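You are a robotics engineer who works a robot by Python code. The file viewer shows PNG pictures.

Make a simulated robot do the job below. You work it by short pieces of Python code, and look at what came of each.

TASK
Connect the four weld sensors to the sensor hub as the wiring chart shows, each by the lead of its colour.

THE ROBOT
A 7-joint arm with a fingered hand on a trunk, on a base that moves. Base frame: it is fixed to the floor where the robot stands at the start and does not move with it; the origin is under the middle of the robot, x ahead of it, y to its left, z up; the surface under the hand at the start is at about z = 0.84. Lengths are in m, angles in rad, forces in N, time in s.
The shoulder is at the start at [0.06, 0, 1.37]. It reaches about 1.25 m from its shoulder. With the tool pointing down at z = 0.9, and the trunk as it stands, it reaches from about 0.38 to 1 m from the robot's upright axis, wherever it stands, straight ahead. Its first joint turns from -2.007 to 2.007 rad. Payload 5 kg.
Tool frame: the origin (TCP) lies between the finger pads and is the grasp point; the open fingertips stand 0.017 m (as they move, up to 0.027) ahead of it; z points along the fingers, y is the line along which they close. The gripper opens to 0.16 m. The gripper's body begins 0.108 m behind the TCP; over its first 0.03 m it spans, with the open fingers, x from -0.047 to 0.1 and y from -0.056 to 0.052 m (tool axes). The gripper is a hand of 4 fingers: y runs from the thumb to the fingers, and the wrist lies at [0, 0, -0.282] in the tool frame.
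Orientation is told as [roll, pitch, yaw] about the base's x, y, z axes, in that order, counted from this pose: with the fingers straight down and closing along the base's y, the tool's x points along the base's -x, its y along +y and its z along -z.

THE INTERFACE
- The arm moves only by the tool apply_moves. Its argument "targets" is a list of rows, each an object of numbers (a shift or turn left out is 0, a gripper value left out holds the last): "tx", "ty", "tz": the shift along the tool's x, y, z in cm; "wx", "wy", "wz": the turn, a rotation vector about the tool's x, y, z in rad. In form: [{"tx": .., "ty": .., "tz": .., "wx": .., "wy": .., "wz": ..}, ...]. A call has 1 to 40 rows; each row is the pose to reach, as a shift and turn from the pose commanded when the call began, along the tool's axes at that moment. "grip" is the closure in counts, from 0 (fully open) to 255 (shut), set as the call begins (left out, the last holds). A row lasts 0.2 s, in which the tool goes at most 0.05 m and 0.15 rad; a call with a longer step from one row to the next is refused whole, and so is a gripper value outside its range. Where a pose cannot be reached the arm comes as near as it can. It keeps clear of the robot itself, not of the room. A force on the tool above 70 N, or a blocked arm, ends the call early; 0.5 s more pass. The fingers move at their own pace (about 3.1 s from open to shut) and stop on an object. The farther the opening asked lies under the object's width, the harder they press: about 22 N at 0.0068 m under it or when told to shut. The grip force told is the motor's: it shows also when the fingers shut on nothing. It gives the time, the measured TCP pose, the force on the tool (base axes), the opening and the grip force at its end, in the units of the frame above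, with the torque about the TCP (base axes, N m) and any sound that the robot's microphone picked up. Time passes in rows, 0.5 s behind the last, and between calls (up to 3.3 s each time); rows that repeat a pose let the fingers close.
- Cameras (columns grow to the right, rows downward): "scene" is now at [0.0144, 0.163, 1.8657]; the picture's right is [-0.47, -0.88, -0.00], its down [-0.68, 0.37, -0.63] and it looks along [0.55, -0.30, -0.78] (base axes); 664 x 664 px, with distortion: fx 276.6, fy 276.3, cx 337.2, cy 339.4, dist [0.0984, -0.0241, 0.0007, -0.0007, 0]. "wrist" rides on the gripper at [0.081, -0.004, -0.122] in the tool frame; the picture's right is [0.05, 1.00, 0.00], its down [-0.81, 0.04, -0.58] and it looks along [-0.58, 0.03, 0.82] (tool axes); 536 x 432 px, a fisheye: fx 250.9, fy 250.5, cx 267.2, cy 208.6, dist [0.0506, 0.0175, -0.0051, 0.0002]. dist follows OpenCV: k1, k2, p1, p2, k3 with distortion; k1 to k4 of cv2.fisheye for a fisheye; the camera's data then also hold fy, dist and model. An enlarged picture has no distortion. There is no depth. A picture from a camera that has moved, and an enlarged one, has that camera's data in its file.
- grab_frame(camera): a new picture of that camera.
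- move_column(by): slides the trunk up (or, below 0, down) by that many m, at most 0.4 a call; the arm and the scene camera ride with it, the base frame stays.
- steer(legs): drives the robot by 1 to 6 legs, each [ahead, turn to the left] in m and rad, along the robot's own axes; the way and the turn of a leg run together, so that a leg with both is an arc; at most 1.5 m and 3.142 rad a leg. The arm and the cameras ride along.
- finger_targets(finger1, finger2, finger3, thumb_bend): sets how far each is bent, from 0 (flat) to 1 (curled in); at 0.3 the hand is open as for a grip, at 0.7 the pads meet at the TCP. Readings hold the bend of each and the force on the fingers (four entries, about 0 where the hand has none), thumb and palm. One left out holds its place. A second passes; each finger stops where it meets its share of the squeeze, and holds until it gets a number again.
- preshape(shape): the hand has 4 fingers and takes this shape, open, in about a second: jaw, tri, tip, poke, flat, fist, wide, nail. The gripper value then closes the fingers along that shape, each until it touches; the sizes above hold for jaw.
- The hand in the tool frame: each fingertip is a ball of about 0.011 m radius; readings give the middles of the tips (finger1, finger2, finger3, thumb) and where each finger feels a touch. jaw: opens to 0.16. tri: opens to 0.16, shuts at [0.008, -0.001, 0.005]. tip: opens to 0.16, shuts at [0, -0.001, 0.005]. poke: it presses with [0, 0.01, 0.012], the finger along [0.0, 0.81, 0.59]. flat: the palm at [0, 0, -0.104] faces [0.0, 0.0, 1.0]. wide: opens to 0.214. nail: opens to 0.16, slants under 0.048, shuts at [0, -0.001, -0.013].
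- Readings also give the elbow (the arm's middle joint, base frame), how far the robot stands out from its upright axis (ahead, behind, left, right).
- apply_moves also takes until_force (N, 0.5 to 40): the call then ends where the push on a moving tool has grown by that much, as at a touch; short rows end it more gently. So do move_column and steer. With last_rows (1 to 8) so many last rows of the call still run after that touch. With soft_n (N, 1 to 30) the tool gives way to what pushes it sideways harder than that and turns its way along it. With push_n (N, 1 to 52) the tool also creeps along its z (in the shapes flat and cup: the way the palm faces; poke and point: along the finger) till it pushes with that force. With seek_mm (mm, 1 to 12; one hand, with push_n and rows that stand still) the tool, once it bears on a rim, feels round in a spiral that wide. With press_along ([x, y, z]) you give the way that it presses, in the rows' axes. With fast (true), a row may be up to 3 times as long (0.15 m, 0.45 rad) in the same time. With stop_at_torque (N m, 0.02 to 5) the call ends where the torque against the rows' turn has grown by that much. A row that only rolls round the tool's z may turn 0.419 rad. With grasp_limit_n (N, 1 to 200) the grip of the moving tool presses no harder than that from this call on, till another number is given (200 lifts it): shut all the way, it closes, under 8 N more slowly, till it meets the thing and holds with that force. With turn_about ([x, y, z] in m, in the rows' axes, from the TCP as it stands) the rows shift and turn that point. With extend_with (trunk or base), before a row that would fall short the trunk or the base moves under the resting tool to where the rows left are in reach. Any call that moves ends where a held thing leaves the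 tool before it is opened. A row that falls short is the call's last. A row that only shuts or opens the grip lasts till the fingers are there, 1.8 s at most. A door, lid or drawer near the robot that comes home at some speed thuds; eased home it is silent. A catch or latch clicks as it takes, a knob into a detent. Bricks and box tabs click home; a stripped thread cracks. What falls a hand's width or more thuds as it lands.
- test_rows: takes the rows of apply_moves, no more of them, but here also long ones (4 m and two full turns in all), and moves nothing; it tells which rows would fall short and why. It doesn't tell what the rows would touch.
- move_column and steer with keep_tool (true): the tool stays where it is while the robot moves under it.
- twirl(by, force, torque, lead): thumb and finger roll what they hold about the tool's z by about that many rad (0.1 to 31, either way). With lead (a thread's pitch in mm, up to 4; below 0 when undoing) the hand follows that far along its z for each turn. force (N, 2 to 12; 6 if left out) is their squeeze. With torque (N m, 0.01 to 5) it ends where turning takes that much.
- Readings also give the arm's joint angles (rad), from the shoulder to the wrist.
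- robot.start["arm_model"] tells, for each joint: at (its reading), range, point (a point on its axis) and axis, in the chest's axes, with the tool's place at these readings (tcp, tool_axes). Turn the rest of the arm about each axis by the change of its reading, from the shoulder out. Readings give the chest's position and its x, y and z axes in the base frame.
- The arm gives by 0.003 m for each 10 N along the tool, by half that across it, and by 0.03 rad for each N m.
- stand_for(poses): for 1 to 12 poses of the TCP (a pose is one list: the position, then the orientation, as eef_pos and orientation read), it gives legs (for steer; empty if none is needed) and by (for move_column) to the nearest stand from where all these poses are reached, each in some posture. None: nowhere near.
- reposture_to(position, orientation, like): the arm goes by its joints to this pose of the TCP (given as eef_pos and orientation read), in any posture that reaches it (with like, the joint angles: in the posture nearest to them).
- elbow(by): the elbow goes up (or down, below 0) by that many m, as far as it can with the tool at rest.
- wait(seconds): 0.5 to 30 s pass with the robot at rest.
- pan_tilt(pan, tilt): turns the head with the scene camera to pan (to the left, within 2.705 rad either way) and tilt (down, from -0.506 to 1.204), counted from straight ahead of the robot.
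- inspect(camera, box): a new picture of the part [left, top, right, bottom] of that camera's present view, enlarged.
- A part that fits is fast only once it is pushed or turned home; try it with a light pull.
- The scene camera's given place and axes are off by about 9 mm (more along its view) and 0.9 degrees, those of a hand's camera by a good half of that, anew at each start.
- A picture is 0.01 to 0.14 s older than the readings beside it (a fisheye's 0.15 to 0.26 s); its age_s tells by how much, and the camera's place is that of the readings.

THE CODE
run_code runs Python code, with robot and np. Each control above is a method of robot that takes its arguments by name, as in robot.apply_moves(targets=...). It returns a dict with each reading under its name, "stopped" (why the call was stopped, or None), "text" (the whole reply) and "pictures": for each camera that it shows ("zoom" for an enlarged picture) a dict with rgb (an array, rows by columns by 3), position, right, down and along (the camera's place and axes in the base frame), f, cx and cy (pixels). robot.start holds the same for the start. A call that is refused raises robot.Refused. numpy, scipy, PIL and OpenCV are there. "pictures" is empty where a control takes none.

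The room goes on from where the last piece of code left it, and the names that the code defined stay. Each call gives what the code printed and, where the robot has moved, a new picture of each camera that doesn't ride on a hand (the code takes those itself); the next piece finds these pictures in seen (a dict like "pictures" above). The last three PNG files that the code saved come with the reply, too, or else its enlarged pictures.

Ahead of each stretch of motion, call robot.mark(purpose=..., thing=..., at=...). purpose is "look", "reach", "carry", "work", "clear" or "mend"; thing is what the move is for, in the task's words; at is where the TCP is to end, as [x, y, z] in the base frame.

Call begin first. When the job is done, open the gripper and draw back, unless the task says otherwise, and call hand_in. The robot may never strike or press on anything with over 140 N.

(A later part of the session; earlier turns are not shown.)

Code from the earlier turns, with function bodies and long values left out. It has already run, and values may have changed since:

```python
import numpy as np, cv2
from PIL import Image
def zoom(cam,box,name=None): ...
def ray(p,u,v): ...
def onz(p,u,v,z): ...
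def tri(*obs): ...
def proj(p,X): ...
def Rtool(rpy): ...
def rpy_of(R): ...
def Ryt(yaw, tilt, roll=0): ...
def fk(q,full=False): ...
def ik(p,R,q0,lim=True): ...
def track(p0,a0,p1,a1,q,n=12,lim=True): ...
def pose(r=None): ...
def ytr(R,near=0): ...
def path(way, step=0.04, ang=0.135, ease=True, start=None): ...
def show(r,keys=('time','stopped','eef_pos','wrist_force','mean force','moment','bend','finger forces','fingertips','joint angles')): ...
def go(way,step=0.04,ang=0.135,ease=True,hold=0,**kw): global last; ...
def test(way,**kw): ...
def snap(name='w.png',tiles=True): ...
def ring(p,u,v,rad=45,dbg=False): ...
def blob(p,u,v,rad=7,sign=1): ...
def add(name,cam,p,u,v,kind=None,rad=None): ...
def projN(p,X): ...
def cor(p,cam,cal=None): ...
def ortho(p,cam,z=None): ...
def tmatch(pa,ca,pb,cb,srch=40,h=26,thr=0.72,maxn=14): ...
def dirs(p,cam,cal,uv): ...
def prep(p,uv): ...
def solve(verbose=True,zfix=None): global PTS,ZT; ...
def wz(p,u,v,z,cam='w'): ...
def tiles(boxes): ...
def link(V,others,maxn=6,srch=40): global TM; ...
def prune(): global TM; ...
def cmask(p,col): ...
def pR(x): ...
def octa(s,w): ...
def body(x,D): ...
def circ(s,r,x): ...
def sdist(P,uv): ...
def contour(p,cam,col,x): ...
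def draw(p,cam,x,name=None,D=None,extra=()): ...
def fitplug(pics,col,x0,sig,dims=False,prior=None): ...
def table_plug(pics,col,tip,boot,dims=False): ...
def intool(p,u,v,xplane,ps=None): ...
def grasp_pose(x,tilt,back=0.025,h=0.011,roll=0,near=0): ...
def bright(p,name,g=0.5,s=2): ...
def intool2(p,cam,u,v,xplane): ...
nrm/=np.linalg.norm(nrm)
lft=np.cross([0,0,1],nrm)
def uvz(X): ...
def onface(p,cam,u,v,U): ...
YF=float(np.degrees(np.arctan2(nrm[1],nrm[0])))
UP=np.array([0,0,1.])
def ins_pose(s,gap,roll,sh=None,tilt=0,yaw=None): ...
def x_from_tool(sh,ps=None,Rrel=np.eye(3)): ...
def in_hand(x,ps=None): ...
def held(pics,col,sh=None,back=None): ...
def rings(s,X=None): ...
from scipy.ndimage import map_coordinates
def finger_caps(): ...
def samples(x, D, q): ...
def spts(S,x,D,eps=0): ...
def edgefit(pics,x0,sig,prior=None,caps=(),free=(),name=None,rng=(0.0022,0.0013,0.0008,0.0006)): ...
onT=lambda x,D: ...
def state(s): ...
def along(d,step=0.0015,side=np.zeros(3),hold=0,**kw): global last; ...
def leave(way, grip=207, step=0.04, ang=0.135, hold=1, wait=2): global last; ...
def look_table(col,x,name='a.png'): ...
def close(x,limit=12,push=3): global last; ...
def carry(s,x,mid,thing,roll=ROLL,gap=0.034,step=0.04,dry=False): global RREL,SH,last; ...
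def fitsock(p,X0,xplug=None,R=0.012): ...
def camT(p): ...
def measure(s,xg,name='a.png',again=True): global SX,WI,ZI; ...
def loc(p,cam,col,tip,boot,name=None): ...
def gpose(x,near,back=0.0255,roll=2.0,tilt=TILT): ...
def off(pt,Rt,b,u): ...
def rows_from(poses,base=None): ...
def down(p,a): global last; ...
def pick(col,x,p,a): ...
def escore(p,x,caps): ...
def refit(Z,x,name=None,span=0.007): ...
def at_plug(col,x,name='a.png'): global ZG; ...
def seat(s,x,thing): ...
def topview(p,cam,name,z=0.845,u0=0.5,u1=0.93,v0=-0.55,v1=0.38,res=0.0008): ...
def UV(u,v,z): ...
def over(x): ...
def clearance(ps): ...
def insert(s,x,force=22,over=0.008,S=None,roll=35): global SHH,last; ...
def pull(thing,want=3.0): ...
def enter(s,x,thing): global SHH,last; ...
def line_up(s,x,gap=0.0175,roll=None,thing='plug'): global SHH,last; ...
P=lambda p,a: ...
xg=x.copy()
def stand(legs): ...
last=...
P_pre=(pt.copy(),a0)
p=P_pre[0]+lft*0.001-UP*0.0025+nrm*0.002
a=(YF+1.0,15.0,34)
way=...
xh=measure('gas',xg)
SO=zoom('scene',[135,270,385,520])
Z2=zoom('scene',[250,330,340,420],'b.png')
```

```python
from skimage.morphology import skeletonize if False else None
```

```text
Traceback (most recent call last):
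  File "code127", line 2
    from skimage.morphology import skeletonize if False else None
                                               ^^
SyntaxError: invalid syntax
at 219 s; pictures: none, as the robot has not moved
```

```python
Zw=zoom('wrist',[376,0,536,160]); bright(Zw,'a.png',0.6,1.5)
qs=cor(Z2,'s'); qw=cor(Zw,'w')
pts=[(377,110),(400,150),(398,220),(372,285),(335,335),(327,380),(345,412),(380,432),(412,443),(385,448),(350,467),(320,488)]
im=(255*(Zw['rgb']/255.)**0.6).astype(np.uint8).copy()
m=cmask(Zw,'green')
for px in pts:
    zs=np.arange(0.842,0.93,0.001); X=np.array([wz(Z2,*px,z,'s') for z in zs]); uv=projN(qw,X)
    ok=(uv[:,0]>0)&(uv[:,0]<535)&(uv[:,1]>0)&(uv[:,1]<535)
    hit=[round(z,3) for z,(u,v),o in zip(zs,uv,ok) if o and m[int(v),int(u)]]
    print(px,uvz(X[0]).round(3),uvz(X[50]).round(3),ok.sum(),hit)
    cv2.polylines(im,[(np.clip(uv,-2000,2000)*16).astype(np.int32)],False,(255,255,255),1,cv2.LINE_AA,4)
Image.fromarray(im).resize((804,804)).save('b.png')
```

```text
(377, 110) [ 0.854 -0.368  0.842] [ 0.822 -0.344  0.892] 0 []
(400, 150) [ 0.82  -0.354  0.842] [ 0.79  -0.33   0.892] 34 []
(398, 220) [ 0.783 -0.314  0.842] [ 0.755 -0.292  0.892] 67 [np.float64(0.877), np.float64(0.878), np.float64(0.879), np.float64(0.88), np.float64(0.881), np.float64(0.882), np.float64(0.883)]
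(372, 285) [ 0.762 -0.27   0.842] [ 0.735 -0.25   0.892] 89 [np.float64(0.883), np.float64(0.885), np.float64(0.902), np.float64(0.903), np.float64(0.904), np.float64(0.905), np.float64(0.906), np.float64(0.907), np.float64(0.908), np.float64(0.909), np.float64(0.91), np.float64(0.911), np.float64(0.912), np.float64(0.913), np.float64(0.914), np.float64(0.915), np.float64(0.916), np.float64(0.917)]
(335, 335) [ 0.754 -0.23   0.842] [ 0.727 -0.212  0.892] 89 [np.float64(0.894), np.float64(0.901), np.float64(0.902), np.float64(0.903), np.float64(0.904), np.float64(0.905), np.float64(0.906), np.float64(0.907), np.float64(0.908), np.float64(0.909)]
(327, 380) [ 0.736 -0.205  0.842] [ 0.71  -0.189  0.892] 83 [np.float64(0.916), np.float64(0.917), np.float64(0.918), np.float64(0.919), np.float64(0.92), np.float64(0.921)]
(345, 412) [ 0.713 -0.197  0.842] [ 0.688 -0.18   0.892] 68 [np.float64(0.866), np.float64(0.867)]
(380, 432) [ 0.688 -0.2    0.842] [ 0.664 -0.184  0.892] 36 [np.float64(0.864), np.float64(0.865), np.float64(0.866), np.float64(0.867)]
(412, 443) [ 0.669 -0.207  0.842] [ 0.646 -0.19   0.892] 2 []
(385, 448) [ 0.678 -0.195  0.842] [ 0.655 -0.178  0.892] 23 []
(350, 467) [ 0.685 -0.173  0.842] [ 0.662 -0.158  0.892] 41 [np.float64(0.852), np.float64(0.853), np.float64(0.854), np.float64(0.855)]
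(320, 488) [ 0.689 -0.153  0.842] [ 0.665 -0.139  0.892] 53 [np.float64(0.844), np.float64(0.845), np.float64(0.846)]
at 219 s; pictures: a.png, b.png
```

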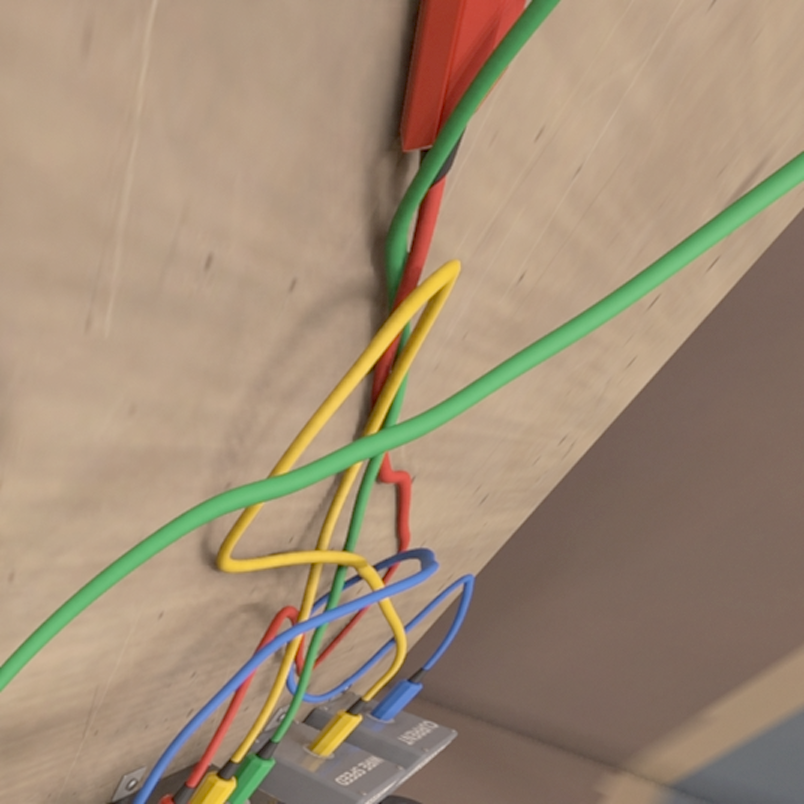

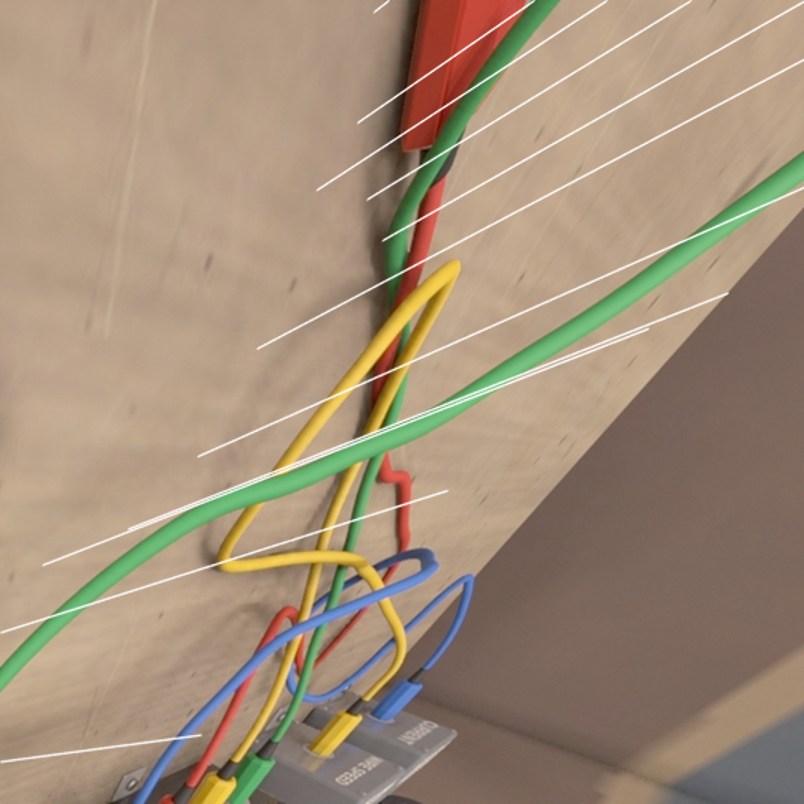

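```python
line_up('gas',xh,thing='green plug')
xh=measure('gas',xg)
Zc=zoom('wrist',[240,228,284,272]); bright(Zc,'c.png',0.6,1.5)
```

```text
time=219.9; eef_pos=[0.7674, -0.5236, 0.8797]; wrist_force=[0.3, 0.2, 0.0]; mean force=[0.18, -0.05, -0.08]; moment=[0.0, -0.01, -0.01]; bend=[0.01, 0.74, 0.01, 0.57]; finger forces=[0.0, 18.7, 0.0, 0.0, 17.1, 0.0]; fingertips=[[0.0301, 0.1255, -0.0157], [0.0, 0.0122, -0.0122], [-0.0295, 0.1261, -0.0159], [-0.0005, -0.0184, -0.0137]]; joint angles=[0.848, 1.702, 1.171, 1.283, -0.892, 0.963, -1.803] ytr [-11.16  13.84  33.82]
socket [-0.0005  0.0011 -0.0005] n 50 rms 0.43
moved in hand [-0.0001  0.0004  0.    ] [-0.2367  1.2209  8.2449] cost 16.2 [53]
angles [-12.8733  -0.0453  39.4793] tip-socket [-0.0037 -0.0009 -0.    ]
at 220 s; pictures: scene, b.png, a.png, c.png
```

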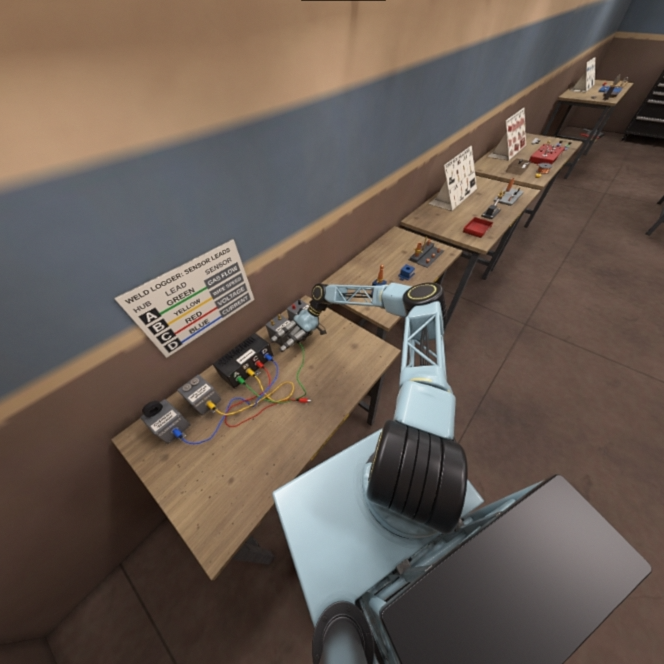

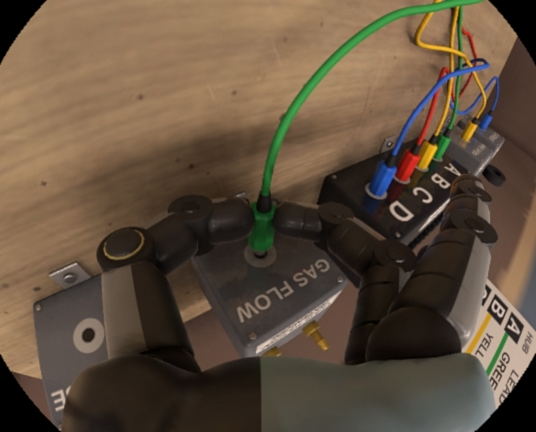

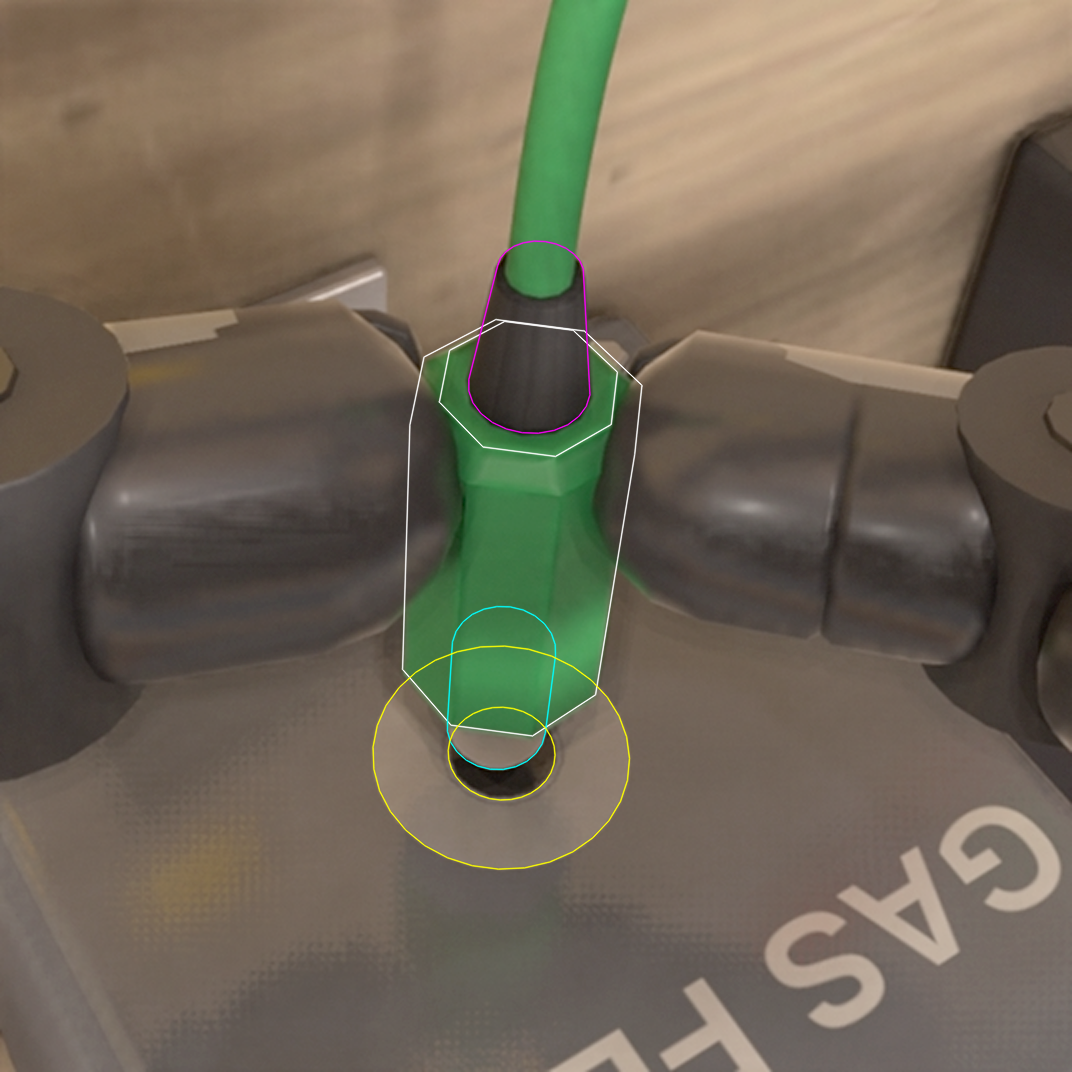

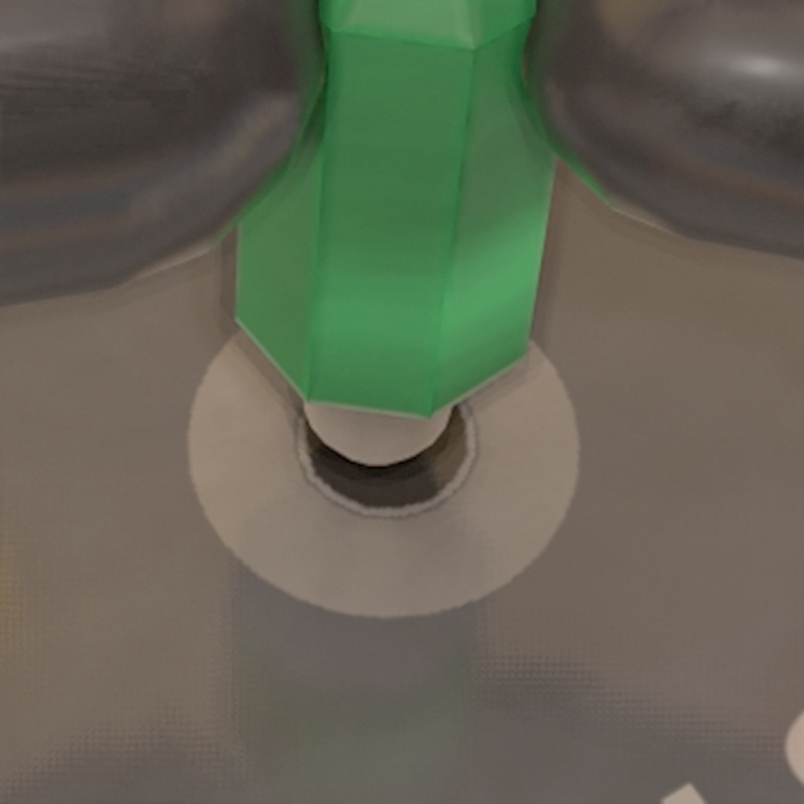

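```python
Z1=zoom('scene',[280,375,320,415],'a.png')
Z2=zoom('scene',[250,330,340,420],'b.png')
Zw=zoom('wrist',[376,0,536,160]); bright(Zw,'c.png',0.6,1.5)
```

```text
at 220 s; pictures: a.png, b.png, c.png
```

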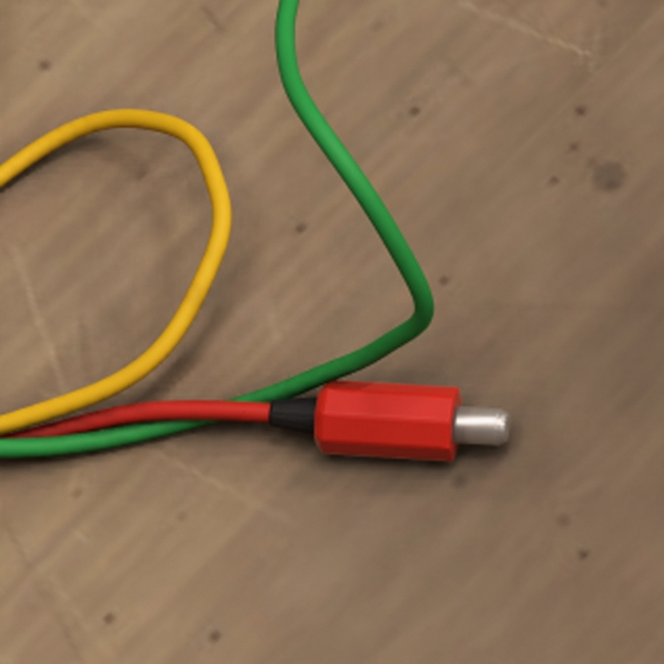

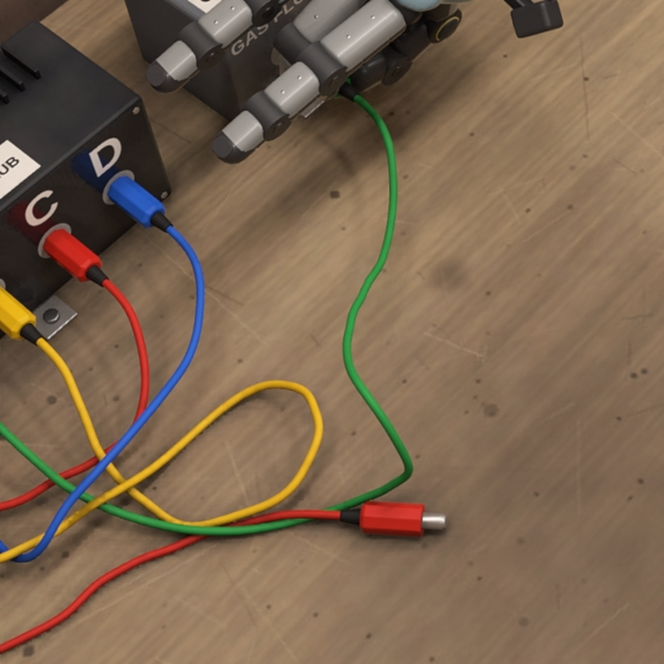

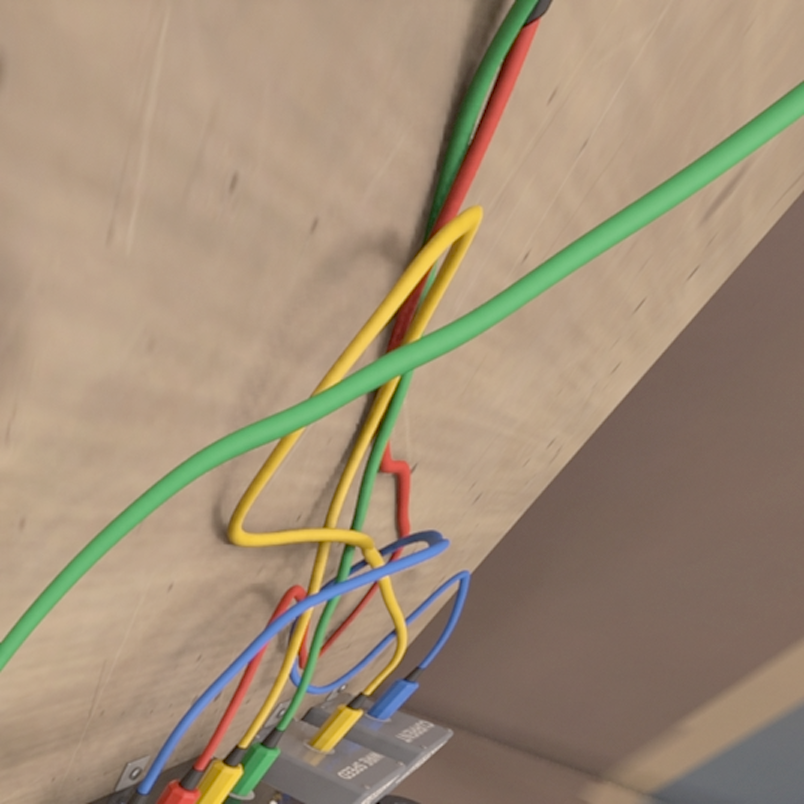

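```python
def pull(thing,want=4.0):
    F=-np.array(last['wrist_force'])@nrm; d=(F+want)/2300
    robot.mark(purpose='work',thing='light pull on the '+thing,at=[float(v) for v in pose()[0]-nrm*d])
    r=along(-d,step=0.002,hold=1); print('pull F(u,v,z)',uvz(np.array(r['wrist_force'])).round(1))
x2=xh.copy(); x2[:3]-=lft*(-0.0002)
enter('gas',x2,'green plug in the gas flow sensor')
```

```text
time=221.8; stopped=stopped in row 7: the force on the tool changed by as much as was asked; the commanded pose now lies on the row's line, as far along as the tool got; eef_pos=[0.7769, -0.5255, 0.8804]; wrist_force=[2.2, -0.7, 0.2]; moment=[0.01, 0.04, -0.02]; bend=[0.01, 0.74, 0.01, 0.57]; finger forces=[0.1, 17.8, 0.0, 0.0, 16.9, 0.1]; fingertips=[[0.0301, 0.1255, -0.0157], [0.0, 0.0122, -0.0122], [-0.0295, 0.1261, -0.0159], [-0.0005, -0.0184, -0.0137]]; joint angles=[0.831, 1.703, 1.175, 1.26, -0.883, 0.969, -1.806] ytr [-11.08  13.94  33.64]
pin in by 0.006 F [ 2.3 -0.2  0.2]
time=223.3; eef_pos=[0.7871, -0.5276, 0.8813]; wrist_force=[0.5, -2.3, -0.1]; moment=[0.0, 0.06, -0.01]; bend=[0.01, 0.74, 0.01, 0.57]; finger forces=[0.0, 19.5, 0.0, 0.0, 21.8, 0.0]; fingertips=[[0.0301, 0.1255, -0.0157], [0.0, 0.0122, -0.0122], [-0.0295, 0.1261, -0.0159], [-0.0005, -0.0184, -0.0137]]; joint angles=[0.808, 1.705, 1.176, 1.229, -0.873, 0.977, -1.813] ytr [-11.06  13.83  33.77]
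['heard: snap'] [None, [-0.0022, 0.0045, -0.0063], None, [-0.0036, -0.0103, -0.0062]] moved 0.0104 of 0.008 F [ 1.  -2.1 -0.1]
time=223.8; eef_pos=[0.7869, -0.5274, 0.8814]; wrist_force=[2.9, -3.9, -0.3]; moment=[0.02, 0.09, -0.02]; bend=[0.01, 0.74, 0.01, 0.57]; finger forces=[0.0, 19.1, 0.1, 0.1, 21.5, 0.1]; fingertips=[[0.0301, 0.1255, -0.0157], [0.0, 0.0122, -0.0122], [-0.0295, 0.1261, -0.0159], [-0.0005, -0.0184, -0.0137]]; joint angles=[0.808, 1.705, 1.176, 1.23, -0.873, 0.976, -1.813] ytr [-11.06  13.83  33.77]
pull F(u,v,z) [ 3.7 -3.2 -0.3]
at 224 s; pictures: scene, a.png, b.png
```

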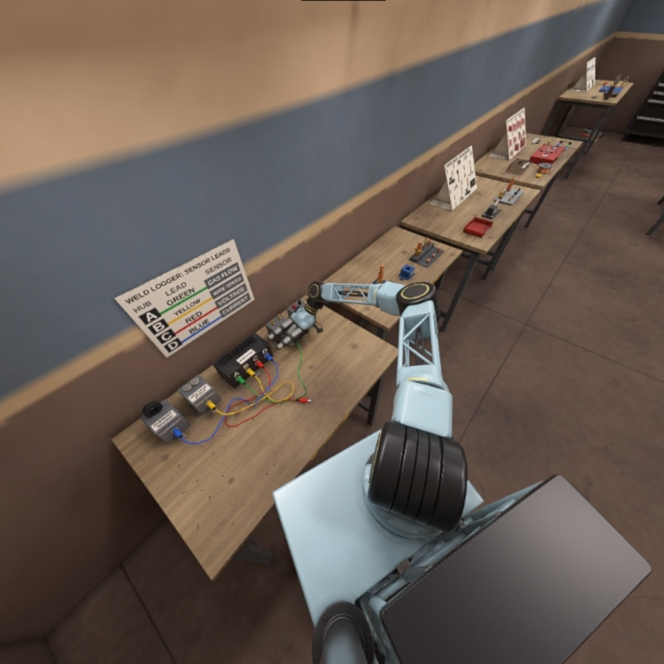

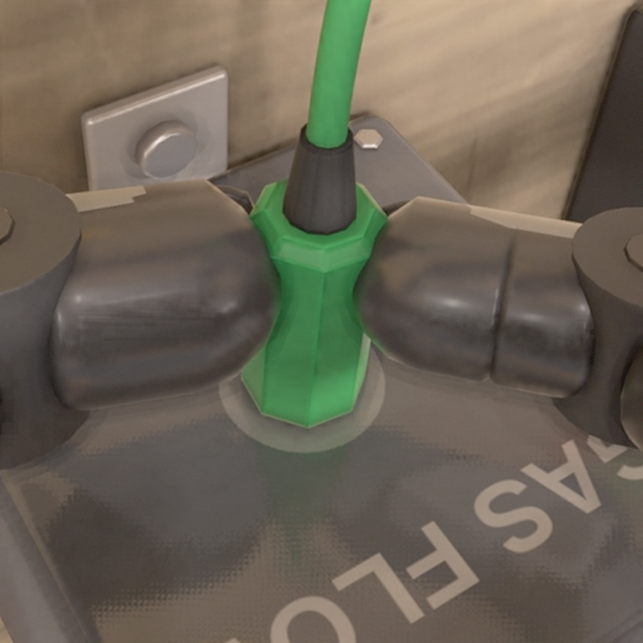

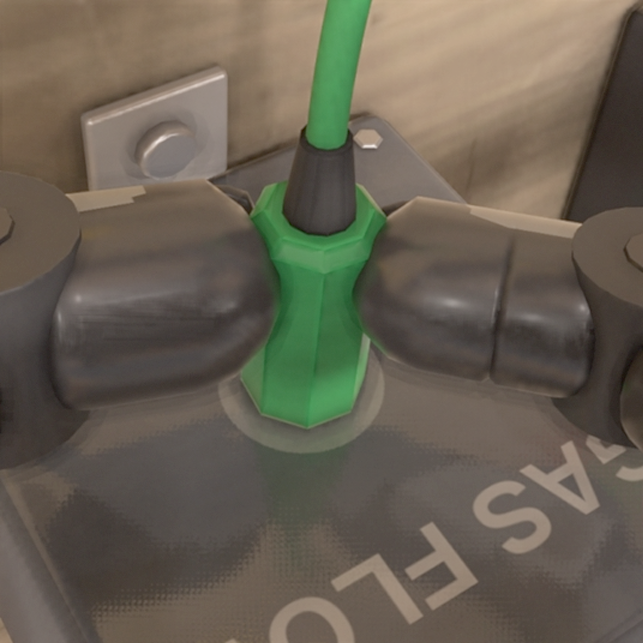

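```python
ZI=zoom('wrist',[200,160,330,290])
best=None
for r0 in (45,55,65):
    x0=np.r_[SX,np.radians(YF),0,np.radians(r0)]
    xx,sd,c,n=edgefit([(ZI,'w')],x0,[0.004,0.004,0.004,0.02,0.02,0.3],caps=finger_caps(),rng=(0.0018,0.0012,0.0008,0.0006))
    if best is None or c<best[0]: best=(c,xx)
xx=best[1]; S2=fitsock(ZI,SX,xx); print('shoulder-socket',uvz(xx[:3]-S2),np.degrees(xx[3:]),best[0])
draw(ZI,'w',xx,'a.png',extra=rings('gas',S2))
Z2=zoom('scene',[250,330,340,420],'b.png')
Zw=zoom('wrist',[376,0,536,160]); bright(Zw,'c.png',0.6,1.5)
```

```text
socket [0.0005 0.0001 0.    ] n 33 rms 0.54
shoulder-socket [-0.      0.0005 -0.0004] [-14.6564   2.0472  50.6952] 12.677864400313593
at 224 s; pictures: a.png, b.png, c.png
```

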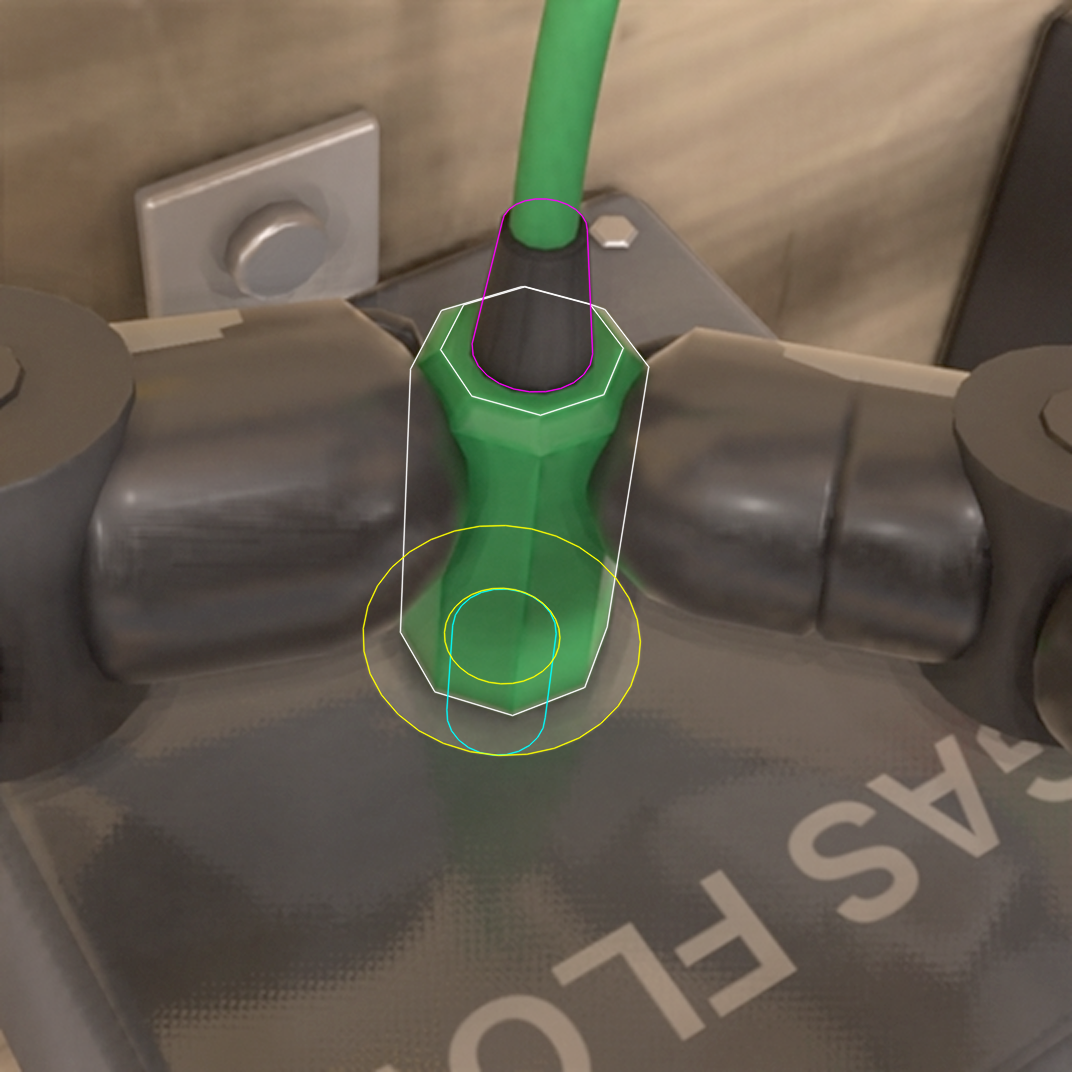

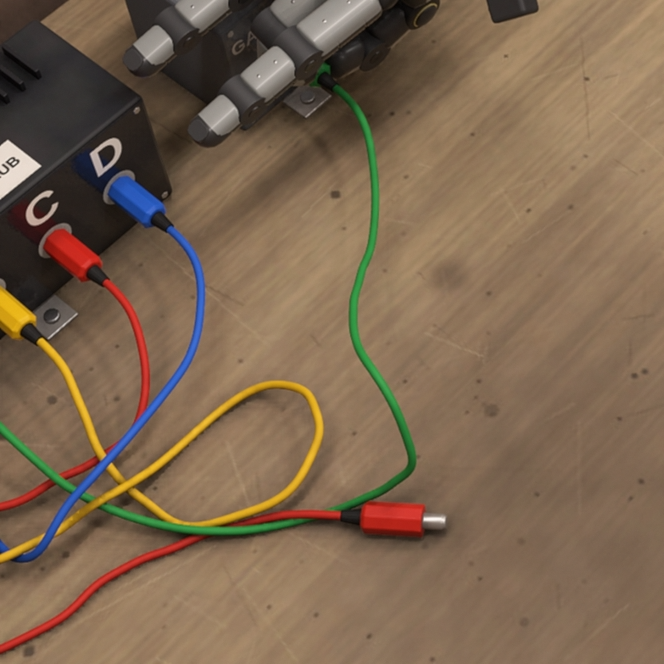

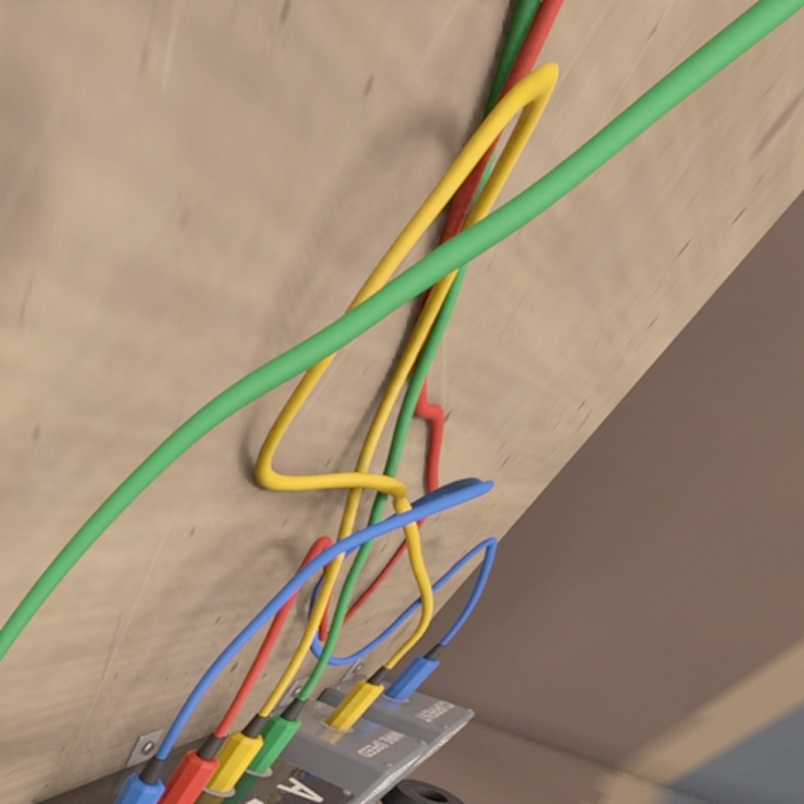

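```python
Z1=zoom('scene',[290,386,320,416],'b.png')
g0=wz(Z2,445,521,0.848,'s'); b0=wz(Z2,342,516,0.848,'s'); h=np.arctan2(*(g0-b0)[[1,0]]); d=np.array([np.cos(h),np.sin(h),0])
xr,sd,c,n=edgefit([(Z1,'s')],np.r_[b0+d*0.046,h,0,0],[0.01,0.01,0.01,0.2,0.01,0.05],onT,name='a.png'); print(uvz(xr[:3]),np.degrees(xr[3]),c,n)
p,a=gpose(xr,-160,back=0.0255,roll=1.8); d=pR(xr)[:,0]; print(uvz(p),a)
pt,Rt=pose()
way=[(off(pt,Rt,0.008,0.02),(-11,14,34)),(off(pt,Rt,0.05,0.058),(-18,14,29)),(UV(0.74,-0.35,0.965),(-60,14,18)),(UV(0.64,-0.29,0.96),(-110,14,8)),(p+d*0.075+UP*0.085,(a[0]+3,14,2.5))]
test(way); clearance(path(way))
```

```text
[ 0.6279 -0.1735  0.8481] -157.4600335968372 4.03916509337171 [87]
[ 0.6465 -0.1614  0.8415] (np.float64(-157.4600335968372), 14, 1.8)
22 every row is in reach
fingertips at the last pose, as now bent (base frame): [[0.608, -0.428, 0.939], [0.532, -0.339, 0.937], [0.555, -0.452, 0.953], [0.519, -0.309, 0.937]]
u,v,z [ 0.873 -0.35   0.896] yaw -11.0 table 0.037 face -0.006
u,v,z [ 0.814 -0.373  0.932] yaw -20.0 table 0.079 face 0.094
u,v,z [ 0.781 -0.37   0.952] yaw -35.0 table 0.102 face 0.139
u,v,z [ 0.758 -0.359  0.962] yaw -49.0 table 0.116 face -
u,v,z [ 0.732 -0.347  0.965] yaw -64.0 table 0.121 face -
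u,v,z [ 0.7   -0.332  0.964] yaw -79.0 table 0.123 face -
u,v,z [ 0.668 -0.314  0.963] yaw -94.0 table 0.116 face -
u,v,z [ 0.642 -0.292  0.96 ] yaw -109.0 table 0.11 face -
u,v,z [ 0.621 -0.267  0.954] yaw -124.0 table 0.1 face 0.175
u,v,z [ 0.602 -0.239  0.942] yaw -139.0 table 0.085 face 0.199
u,v,z [ 0.588 -0.211  0.929] yaw -152.0 table 0.07 face 0.202
at 224 s; pictures: scene, b.png, a.png
```

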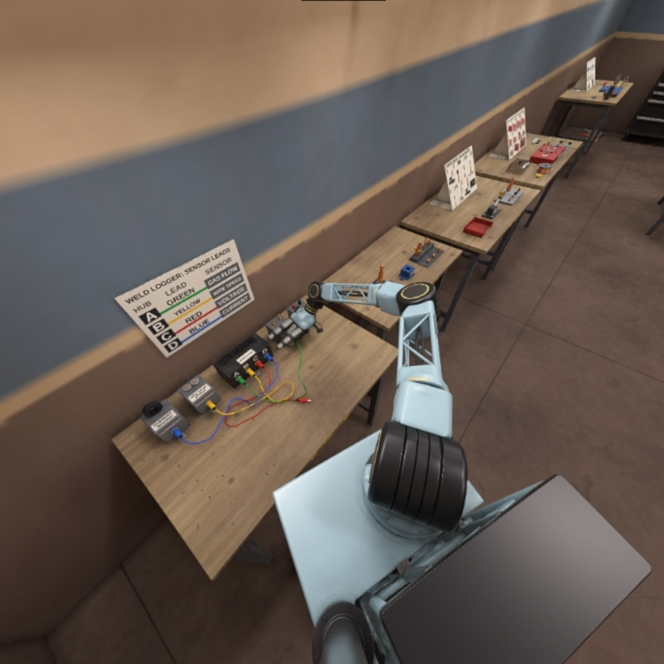

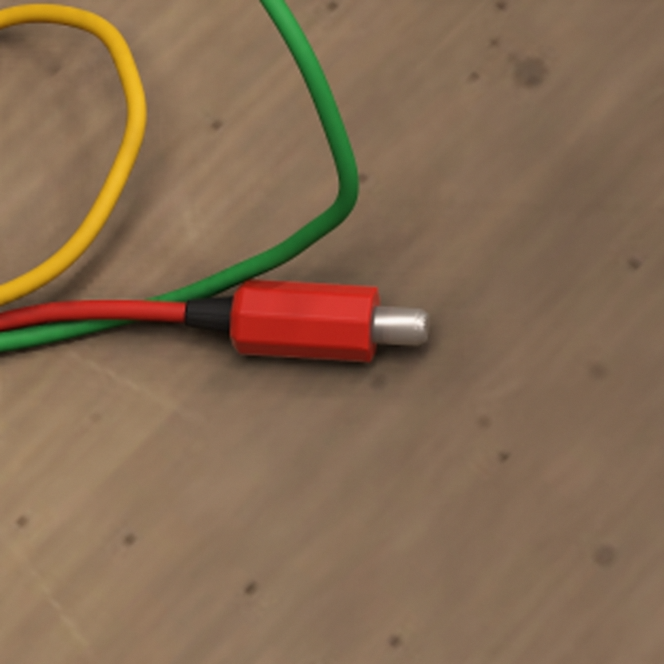

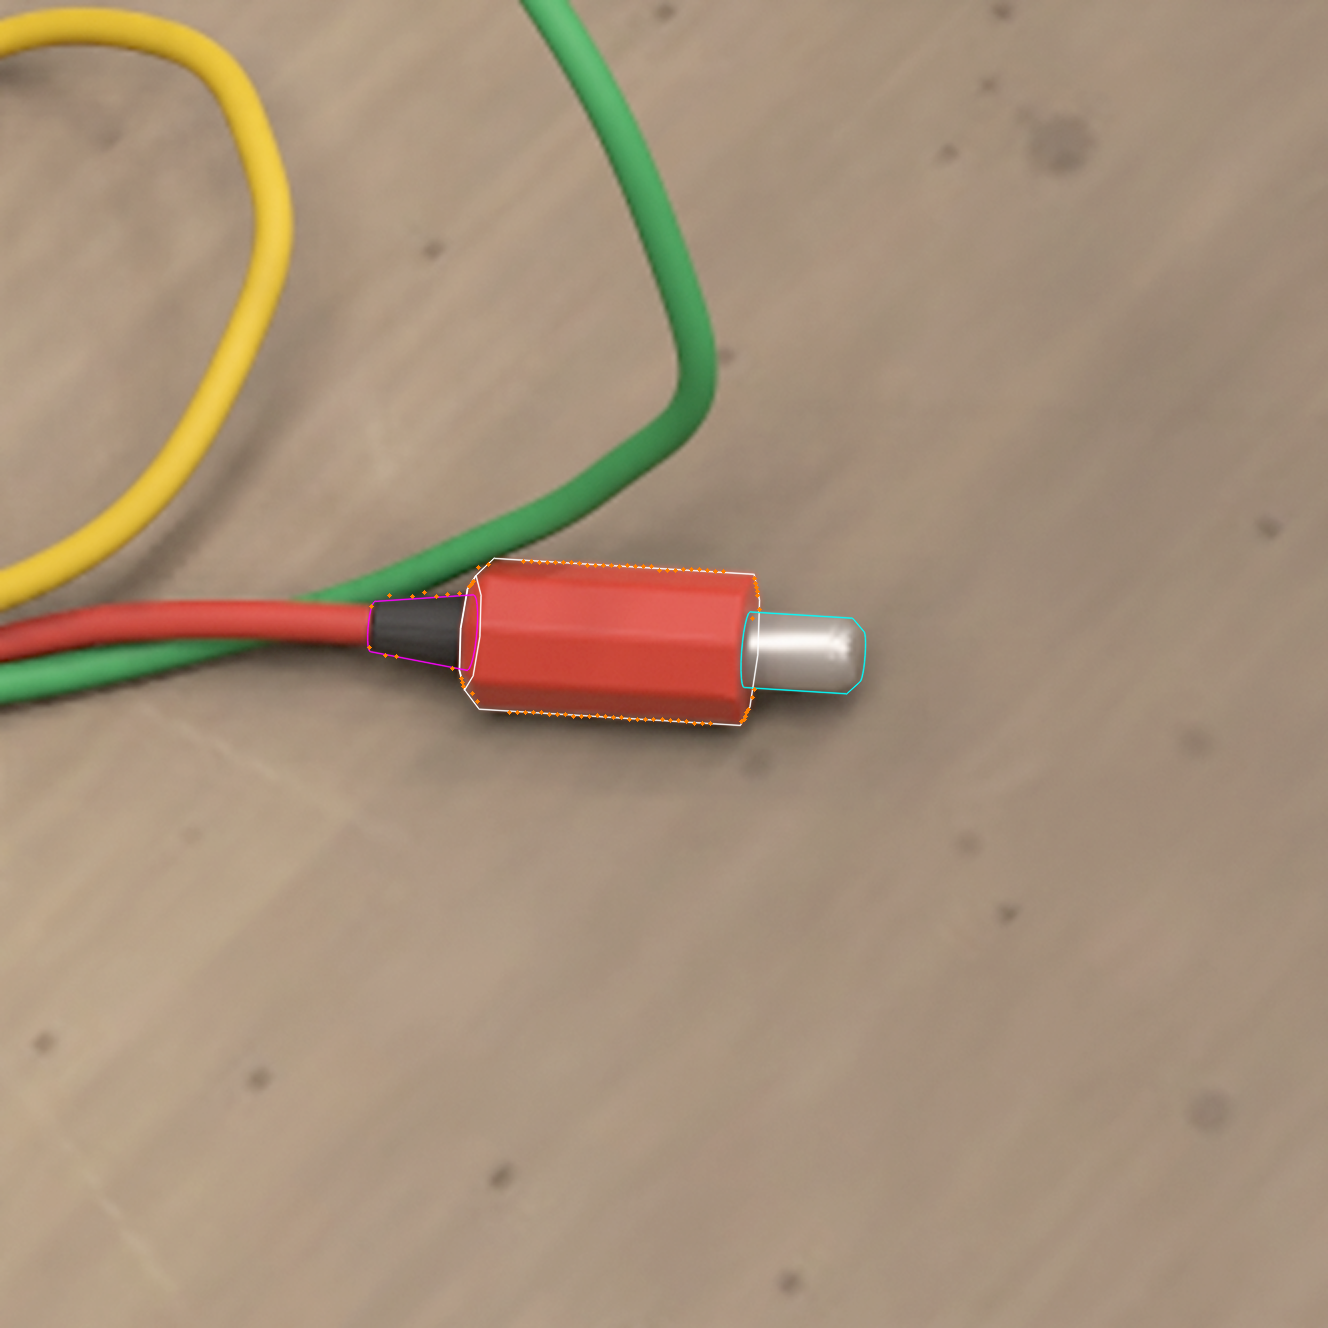

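```python
ZS1,ZS2=Z1,Z2
robot.mark(purpose='reach',thing='red lead: loose plug',at=[float(v) for v in p])
leave(way,hold=1)
W=snap('c.png'); Zw=zoom('wrist',[180,0,440,260]); bright(Zw,'a.png',0.7,1.6)
Z2=zoom('scene',[250,330,340,420],'b.png')
```

```text
25 rows
time=230.7; eef_pos=[0.5241, -0.3279, 0.9229]; wrist_force=[-0.4, 0.3, 0.2]; moment=[0.01, 0.0, -0.04]; bend=[0.01, 0.67, 0.02, 0.52]; finger forces=[0.0, 0.1, 0.1, 0.1, 0.0, 0.0]; fingertips=[[0.03, 0.1244, -0.0152], [0.0004, 0.0251, -0.0122], [-0.0306, 0.1236, -0.0126], [-0.0003, -0.028, -0.0141]]; joint angles=[-0.422, 0.929, -0.318, 2.236, 0.319, 0.14, 0.415] ytr [-154.76   13.82    2.56]
at 231 s; pictures: scene, c.png, a.png, b.png
```

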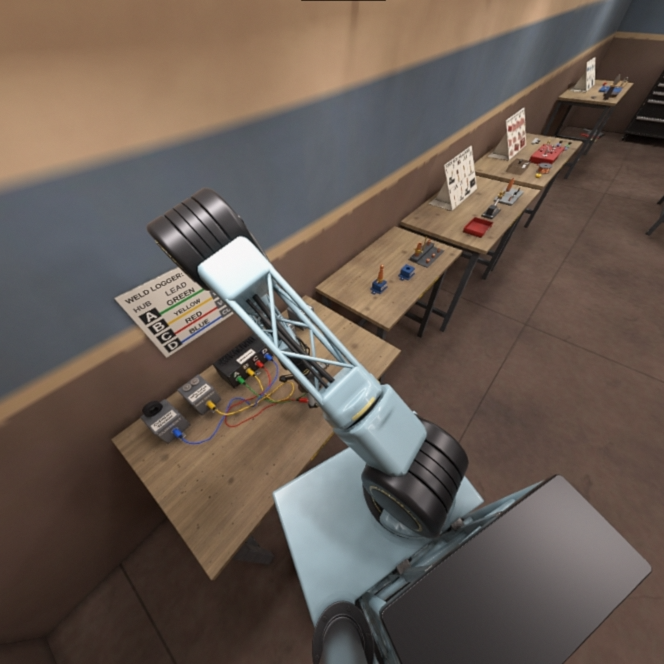

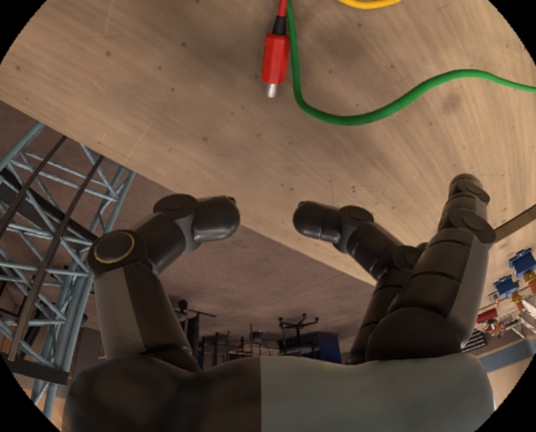

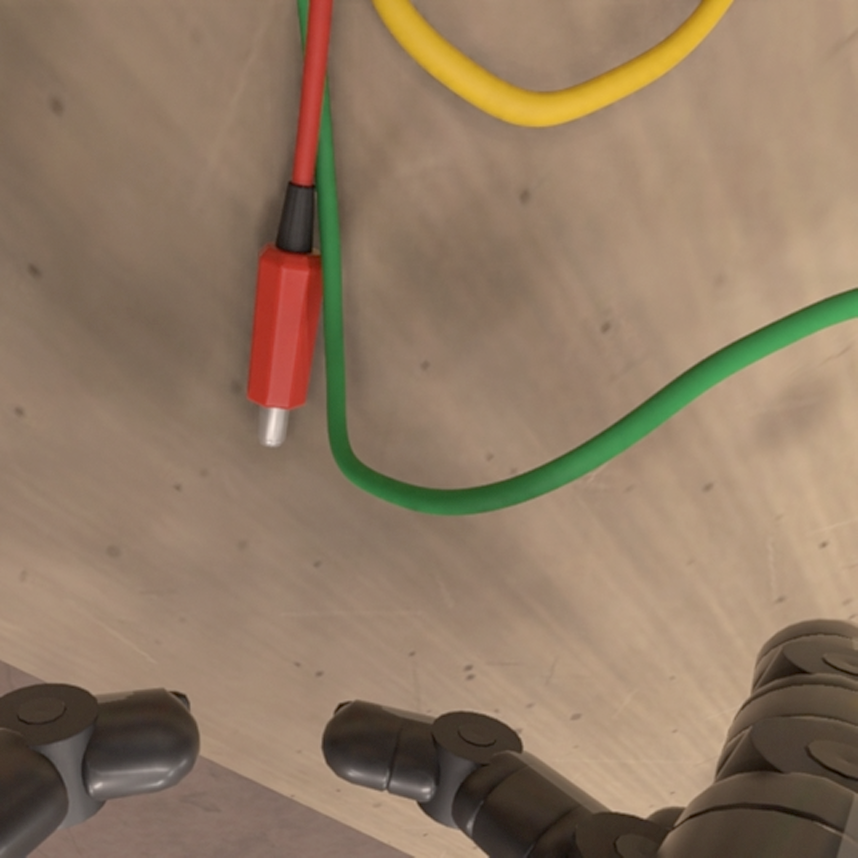

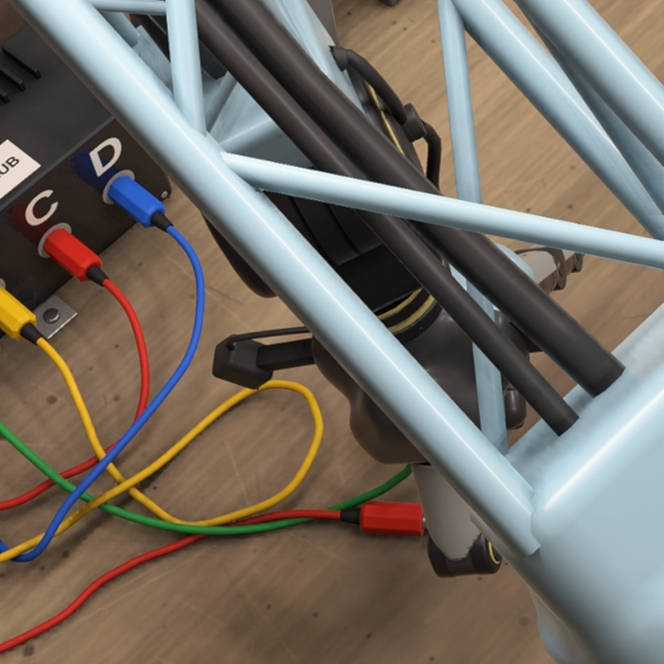

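```python
from scipy.ndimage import distance_transform_edt as edt
xw=loc(Zw,'w','red',(272/1.6,446/1.6),(301/1.6,184/1.6)); print(pR(xr).T@(xw[:3]-xr[:3]))
ms=cmask(ZS2,'green'); dt=edt(ms)-edt(~ms.astype(bool)); qs=cor(ZS2,'s')
pts=[(305,20),(322,120),(327,180),(330,240),(333,280),(335,320),(336,370),(337,420),(346,461),(390,490),(450,502),(520,490),(600,447),(680,390),(760,340),(850,303)]
for px in pts:
    zs=np.arange(0.841,0.95,0.0005); X=np.array([wz(Zw,px[0]/1.6,px[1]/1.6,z,'w') for z in zs]); uv=projN(qs,X)
    s=map_coordinates(dt,[uv[:,1],uv[:,0]],order=1,mode='nearest'); k=s>max(0.5,s.max()-1)
    if k.any():
        i=int(np.mean(np.nonzero(k)[0])); print(px,(pR(xr).T@(X[i]-xr[:3])+[0,0,0.0083]).round(4),'z range',zs[k].min().round(3),zs[k].max().round(3))
    else: print(px,None)
```

```text
red [ 0.5757 -0.3083  0.8478] -158.7315545463812 67.3 [105]
[-0.0017  0.0007 -0.0003]
(305, 20) None
(322, 120) None
(327, 180) [-0.048   0.0083  0.0022] z range 0.841 0.843
(330, 240) [-0.0379  0.0104  0.0066] z range 0.845 0.848
(333, 280) [-0.0309  0.0121  0.0106] z range 0.849 0.852
(335, 320) [-0.024   0.0132  0.0161] z range 0.855 0.857
(336, 370) [-0.016   0.0139  0.0261] z range 0.865 0.867
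(337, 420) [-0.0084  0.0143  0.0371] z range 0.876 0.878
(346, 461) [-0.0044  0.0157  0.0501] z range 0.889 0.891
(390, 490) [-0.0074  0.0223  0.0686] z range 0.907 0.91
(450, 502) [-0.0129  0.0302  0.0826] z range 0.921 0.924
(520, 490) [-0.0202  0.0383  0.0905] z range 0.929 0.932
(600, 447) [-0.0283  0.0489  0.09  ] z range 0.929 0.931
(680, 390) [-0.0361  0.0614  0.084 ] z range 0.923 0.925
(760, 340) [-0.0424  0.0758  0.0764] z range 0.915 0.918
(850, 303) [-0.0474  0.0943  0.0683] z range 0.907 0.91
at 231 s; pictures: none, as the robot has not moved
```

```python
x=xr.copy(); x[:2]=0.6*xr[:2]+0.4*xw[:2]; x[3]=0.6*xr[3]+0.4*xw[3]
p,a=gpose(x,-160,back=0.0255,roll=1.8); d=pR(x)[:,0]; l=pR(x)[:,1]; l[2]=0; d[2]=0
s_=-0.002*l
way=[(p+d*0.076+UP*0.04+s_,a),(p+d*0.066+UP*0.012+s_,a),(p+d*0.04+UP*0.0055+s_,a),(p+UP*0.0045+s_,a)]
test(way,step=0.018)
go(way,step=0.018,hold=2)
W=snap('c.png'); ZG=zoom('wrist',[200,130,340,270]); bright(ZG,'a.png',0.65,1.6)
Z2=zoom('scene',[250,330,340,420],'b.png')
```

```text
10 every row is in reach
fingertips at the last pose, as now bent (base frame): [[0.673, -0.402, 0.859], [0.607, -0.322, 0.86], [0.617, -0.422, 0.871], [0.587, -0.272, 0.86]]
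time=233.2; eef_pos=[0.5967, -0.2999, 0.8461]; wrist_force=[-0.5, 0.5, 1.2]; mean force=[-0.08, -0.11, 0.42]; moment=[0.04, -0.02, 0.0]; bend=[0.01, 0.67, 0.02, 0.52]; finger forces=[0.0, 0.0, 0.0, 0.0, 0.0, 0.0]; fingertips=[[0.03, 0.1244, -0.0152], [0.0004, 0.0251, -0.0122], [-0.0306, 0.1236, -0.0126], [-0.0003, -0.028, -0.0141]]; joint angles=[-0.496, 1.107, -0.291, 2.021, 0.394, 0.227, 0.52] ytr [-157.85   13.99    1.83]
at 233 s; pictures: scene, c.png, a.png, b.png
```

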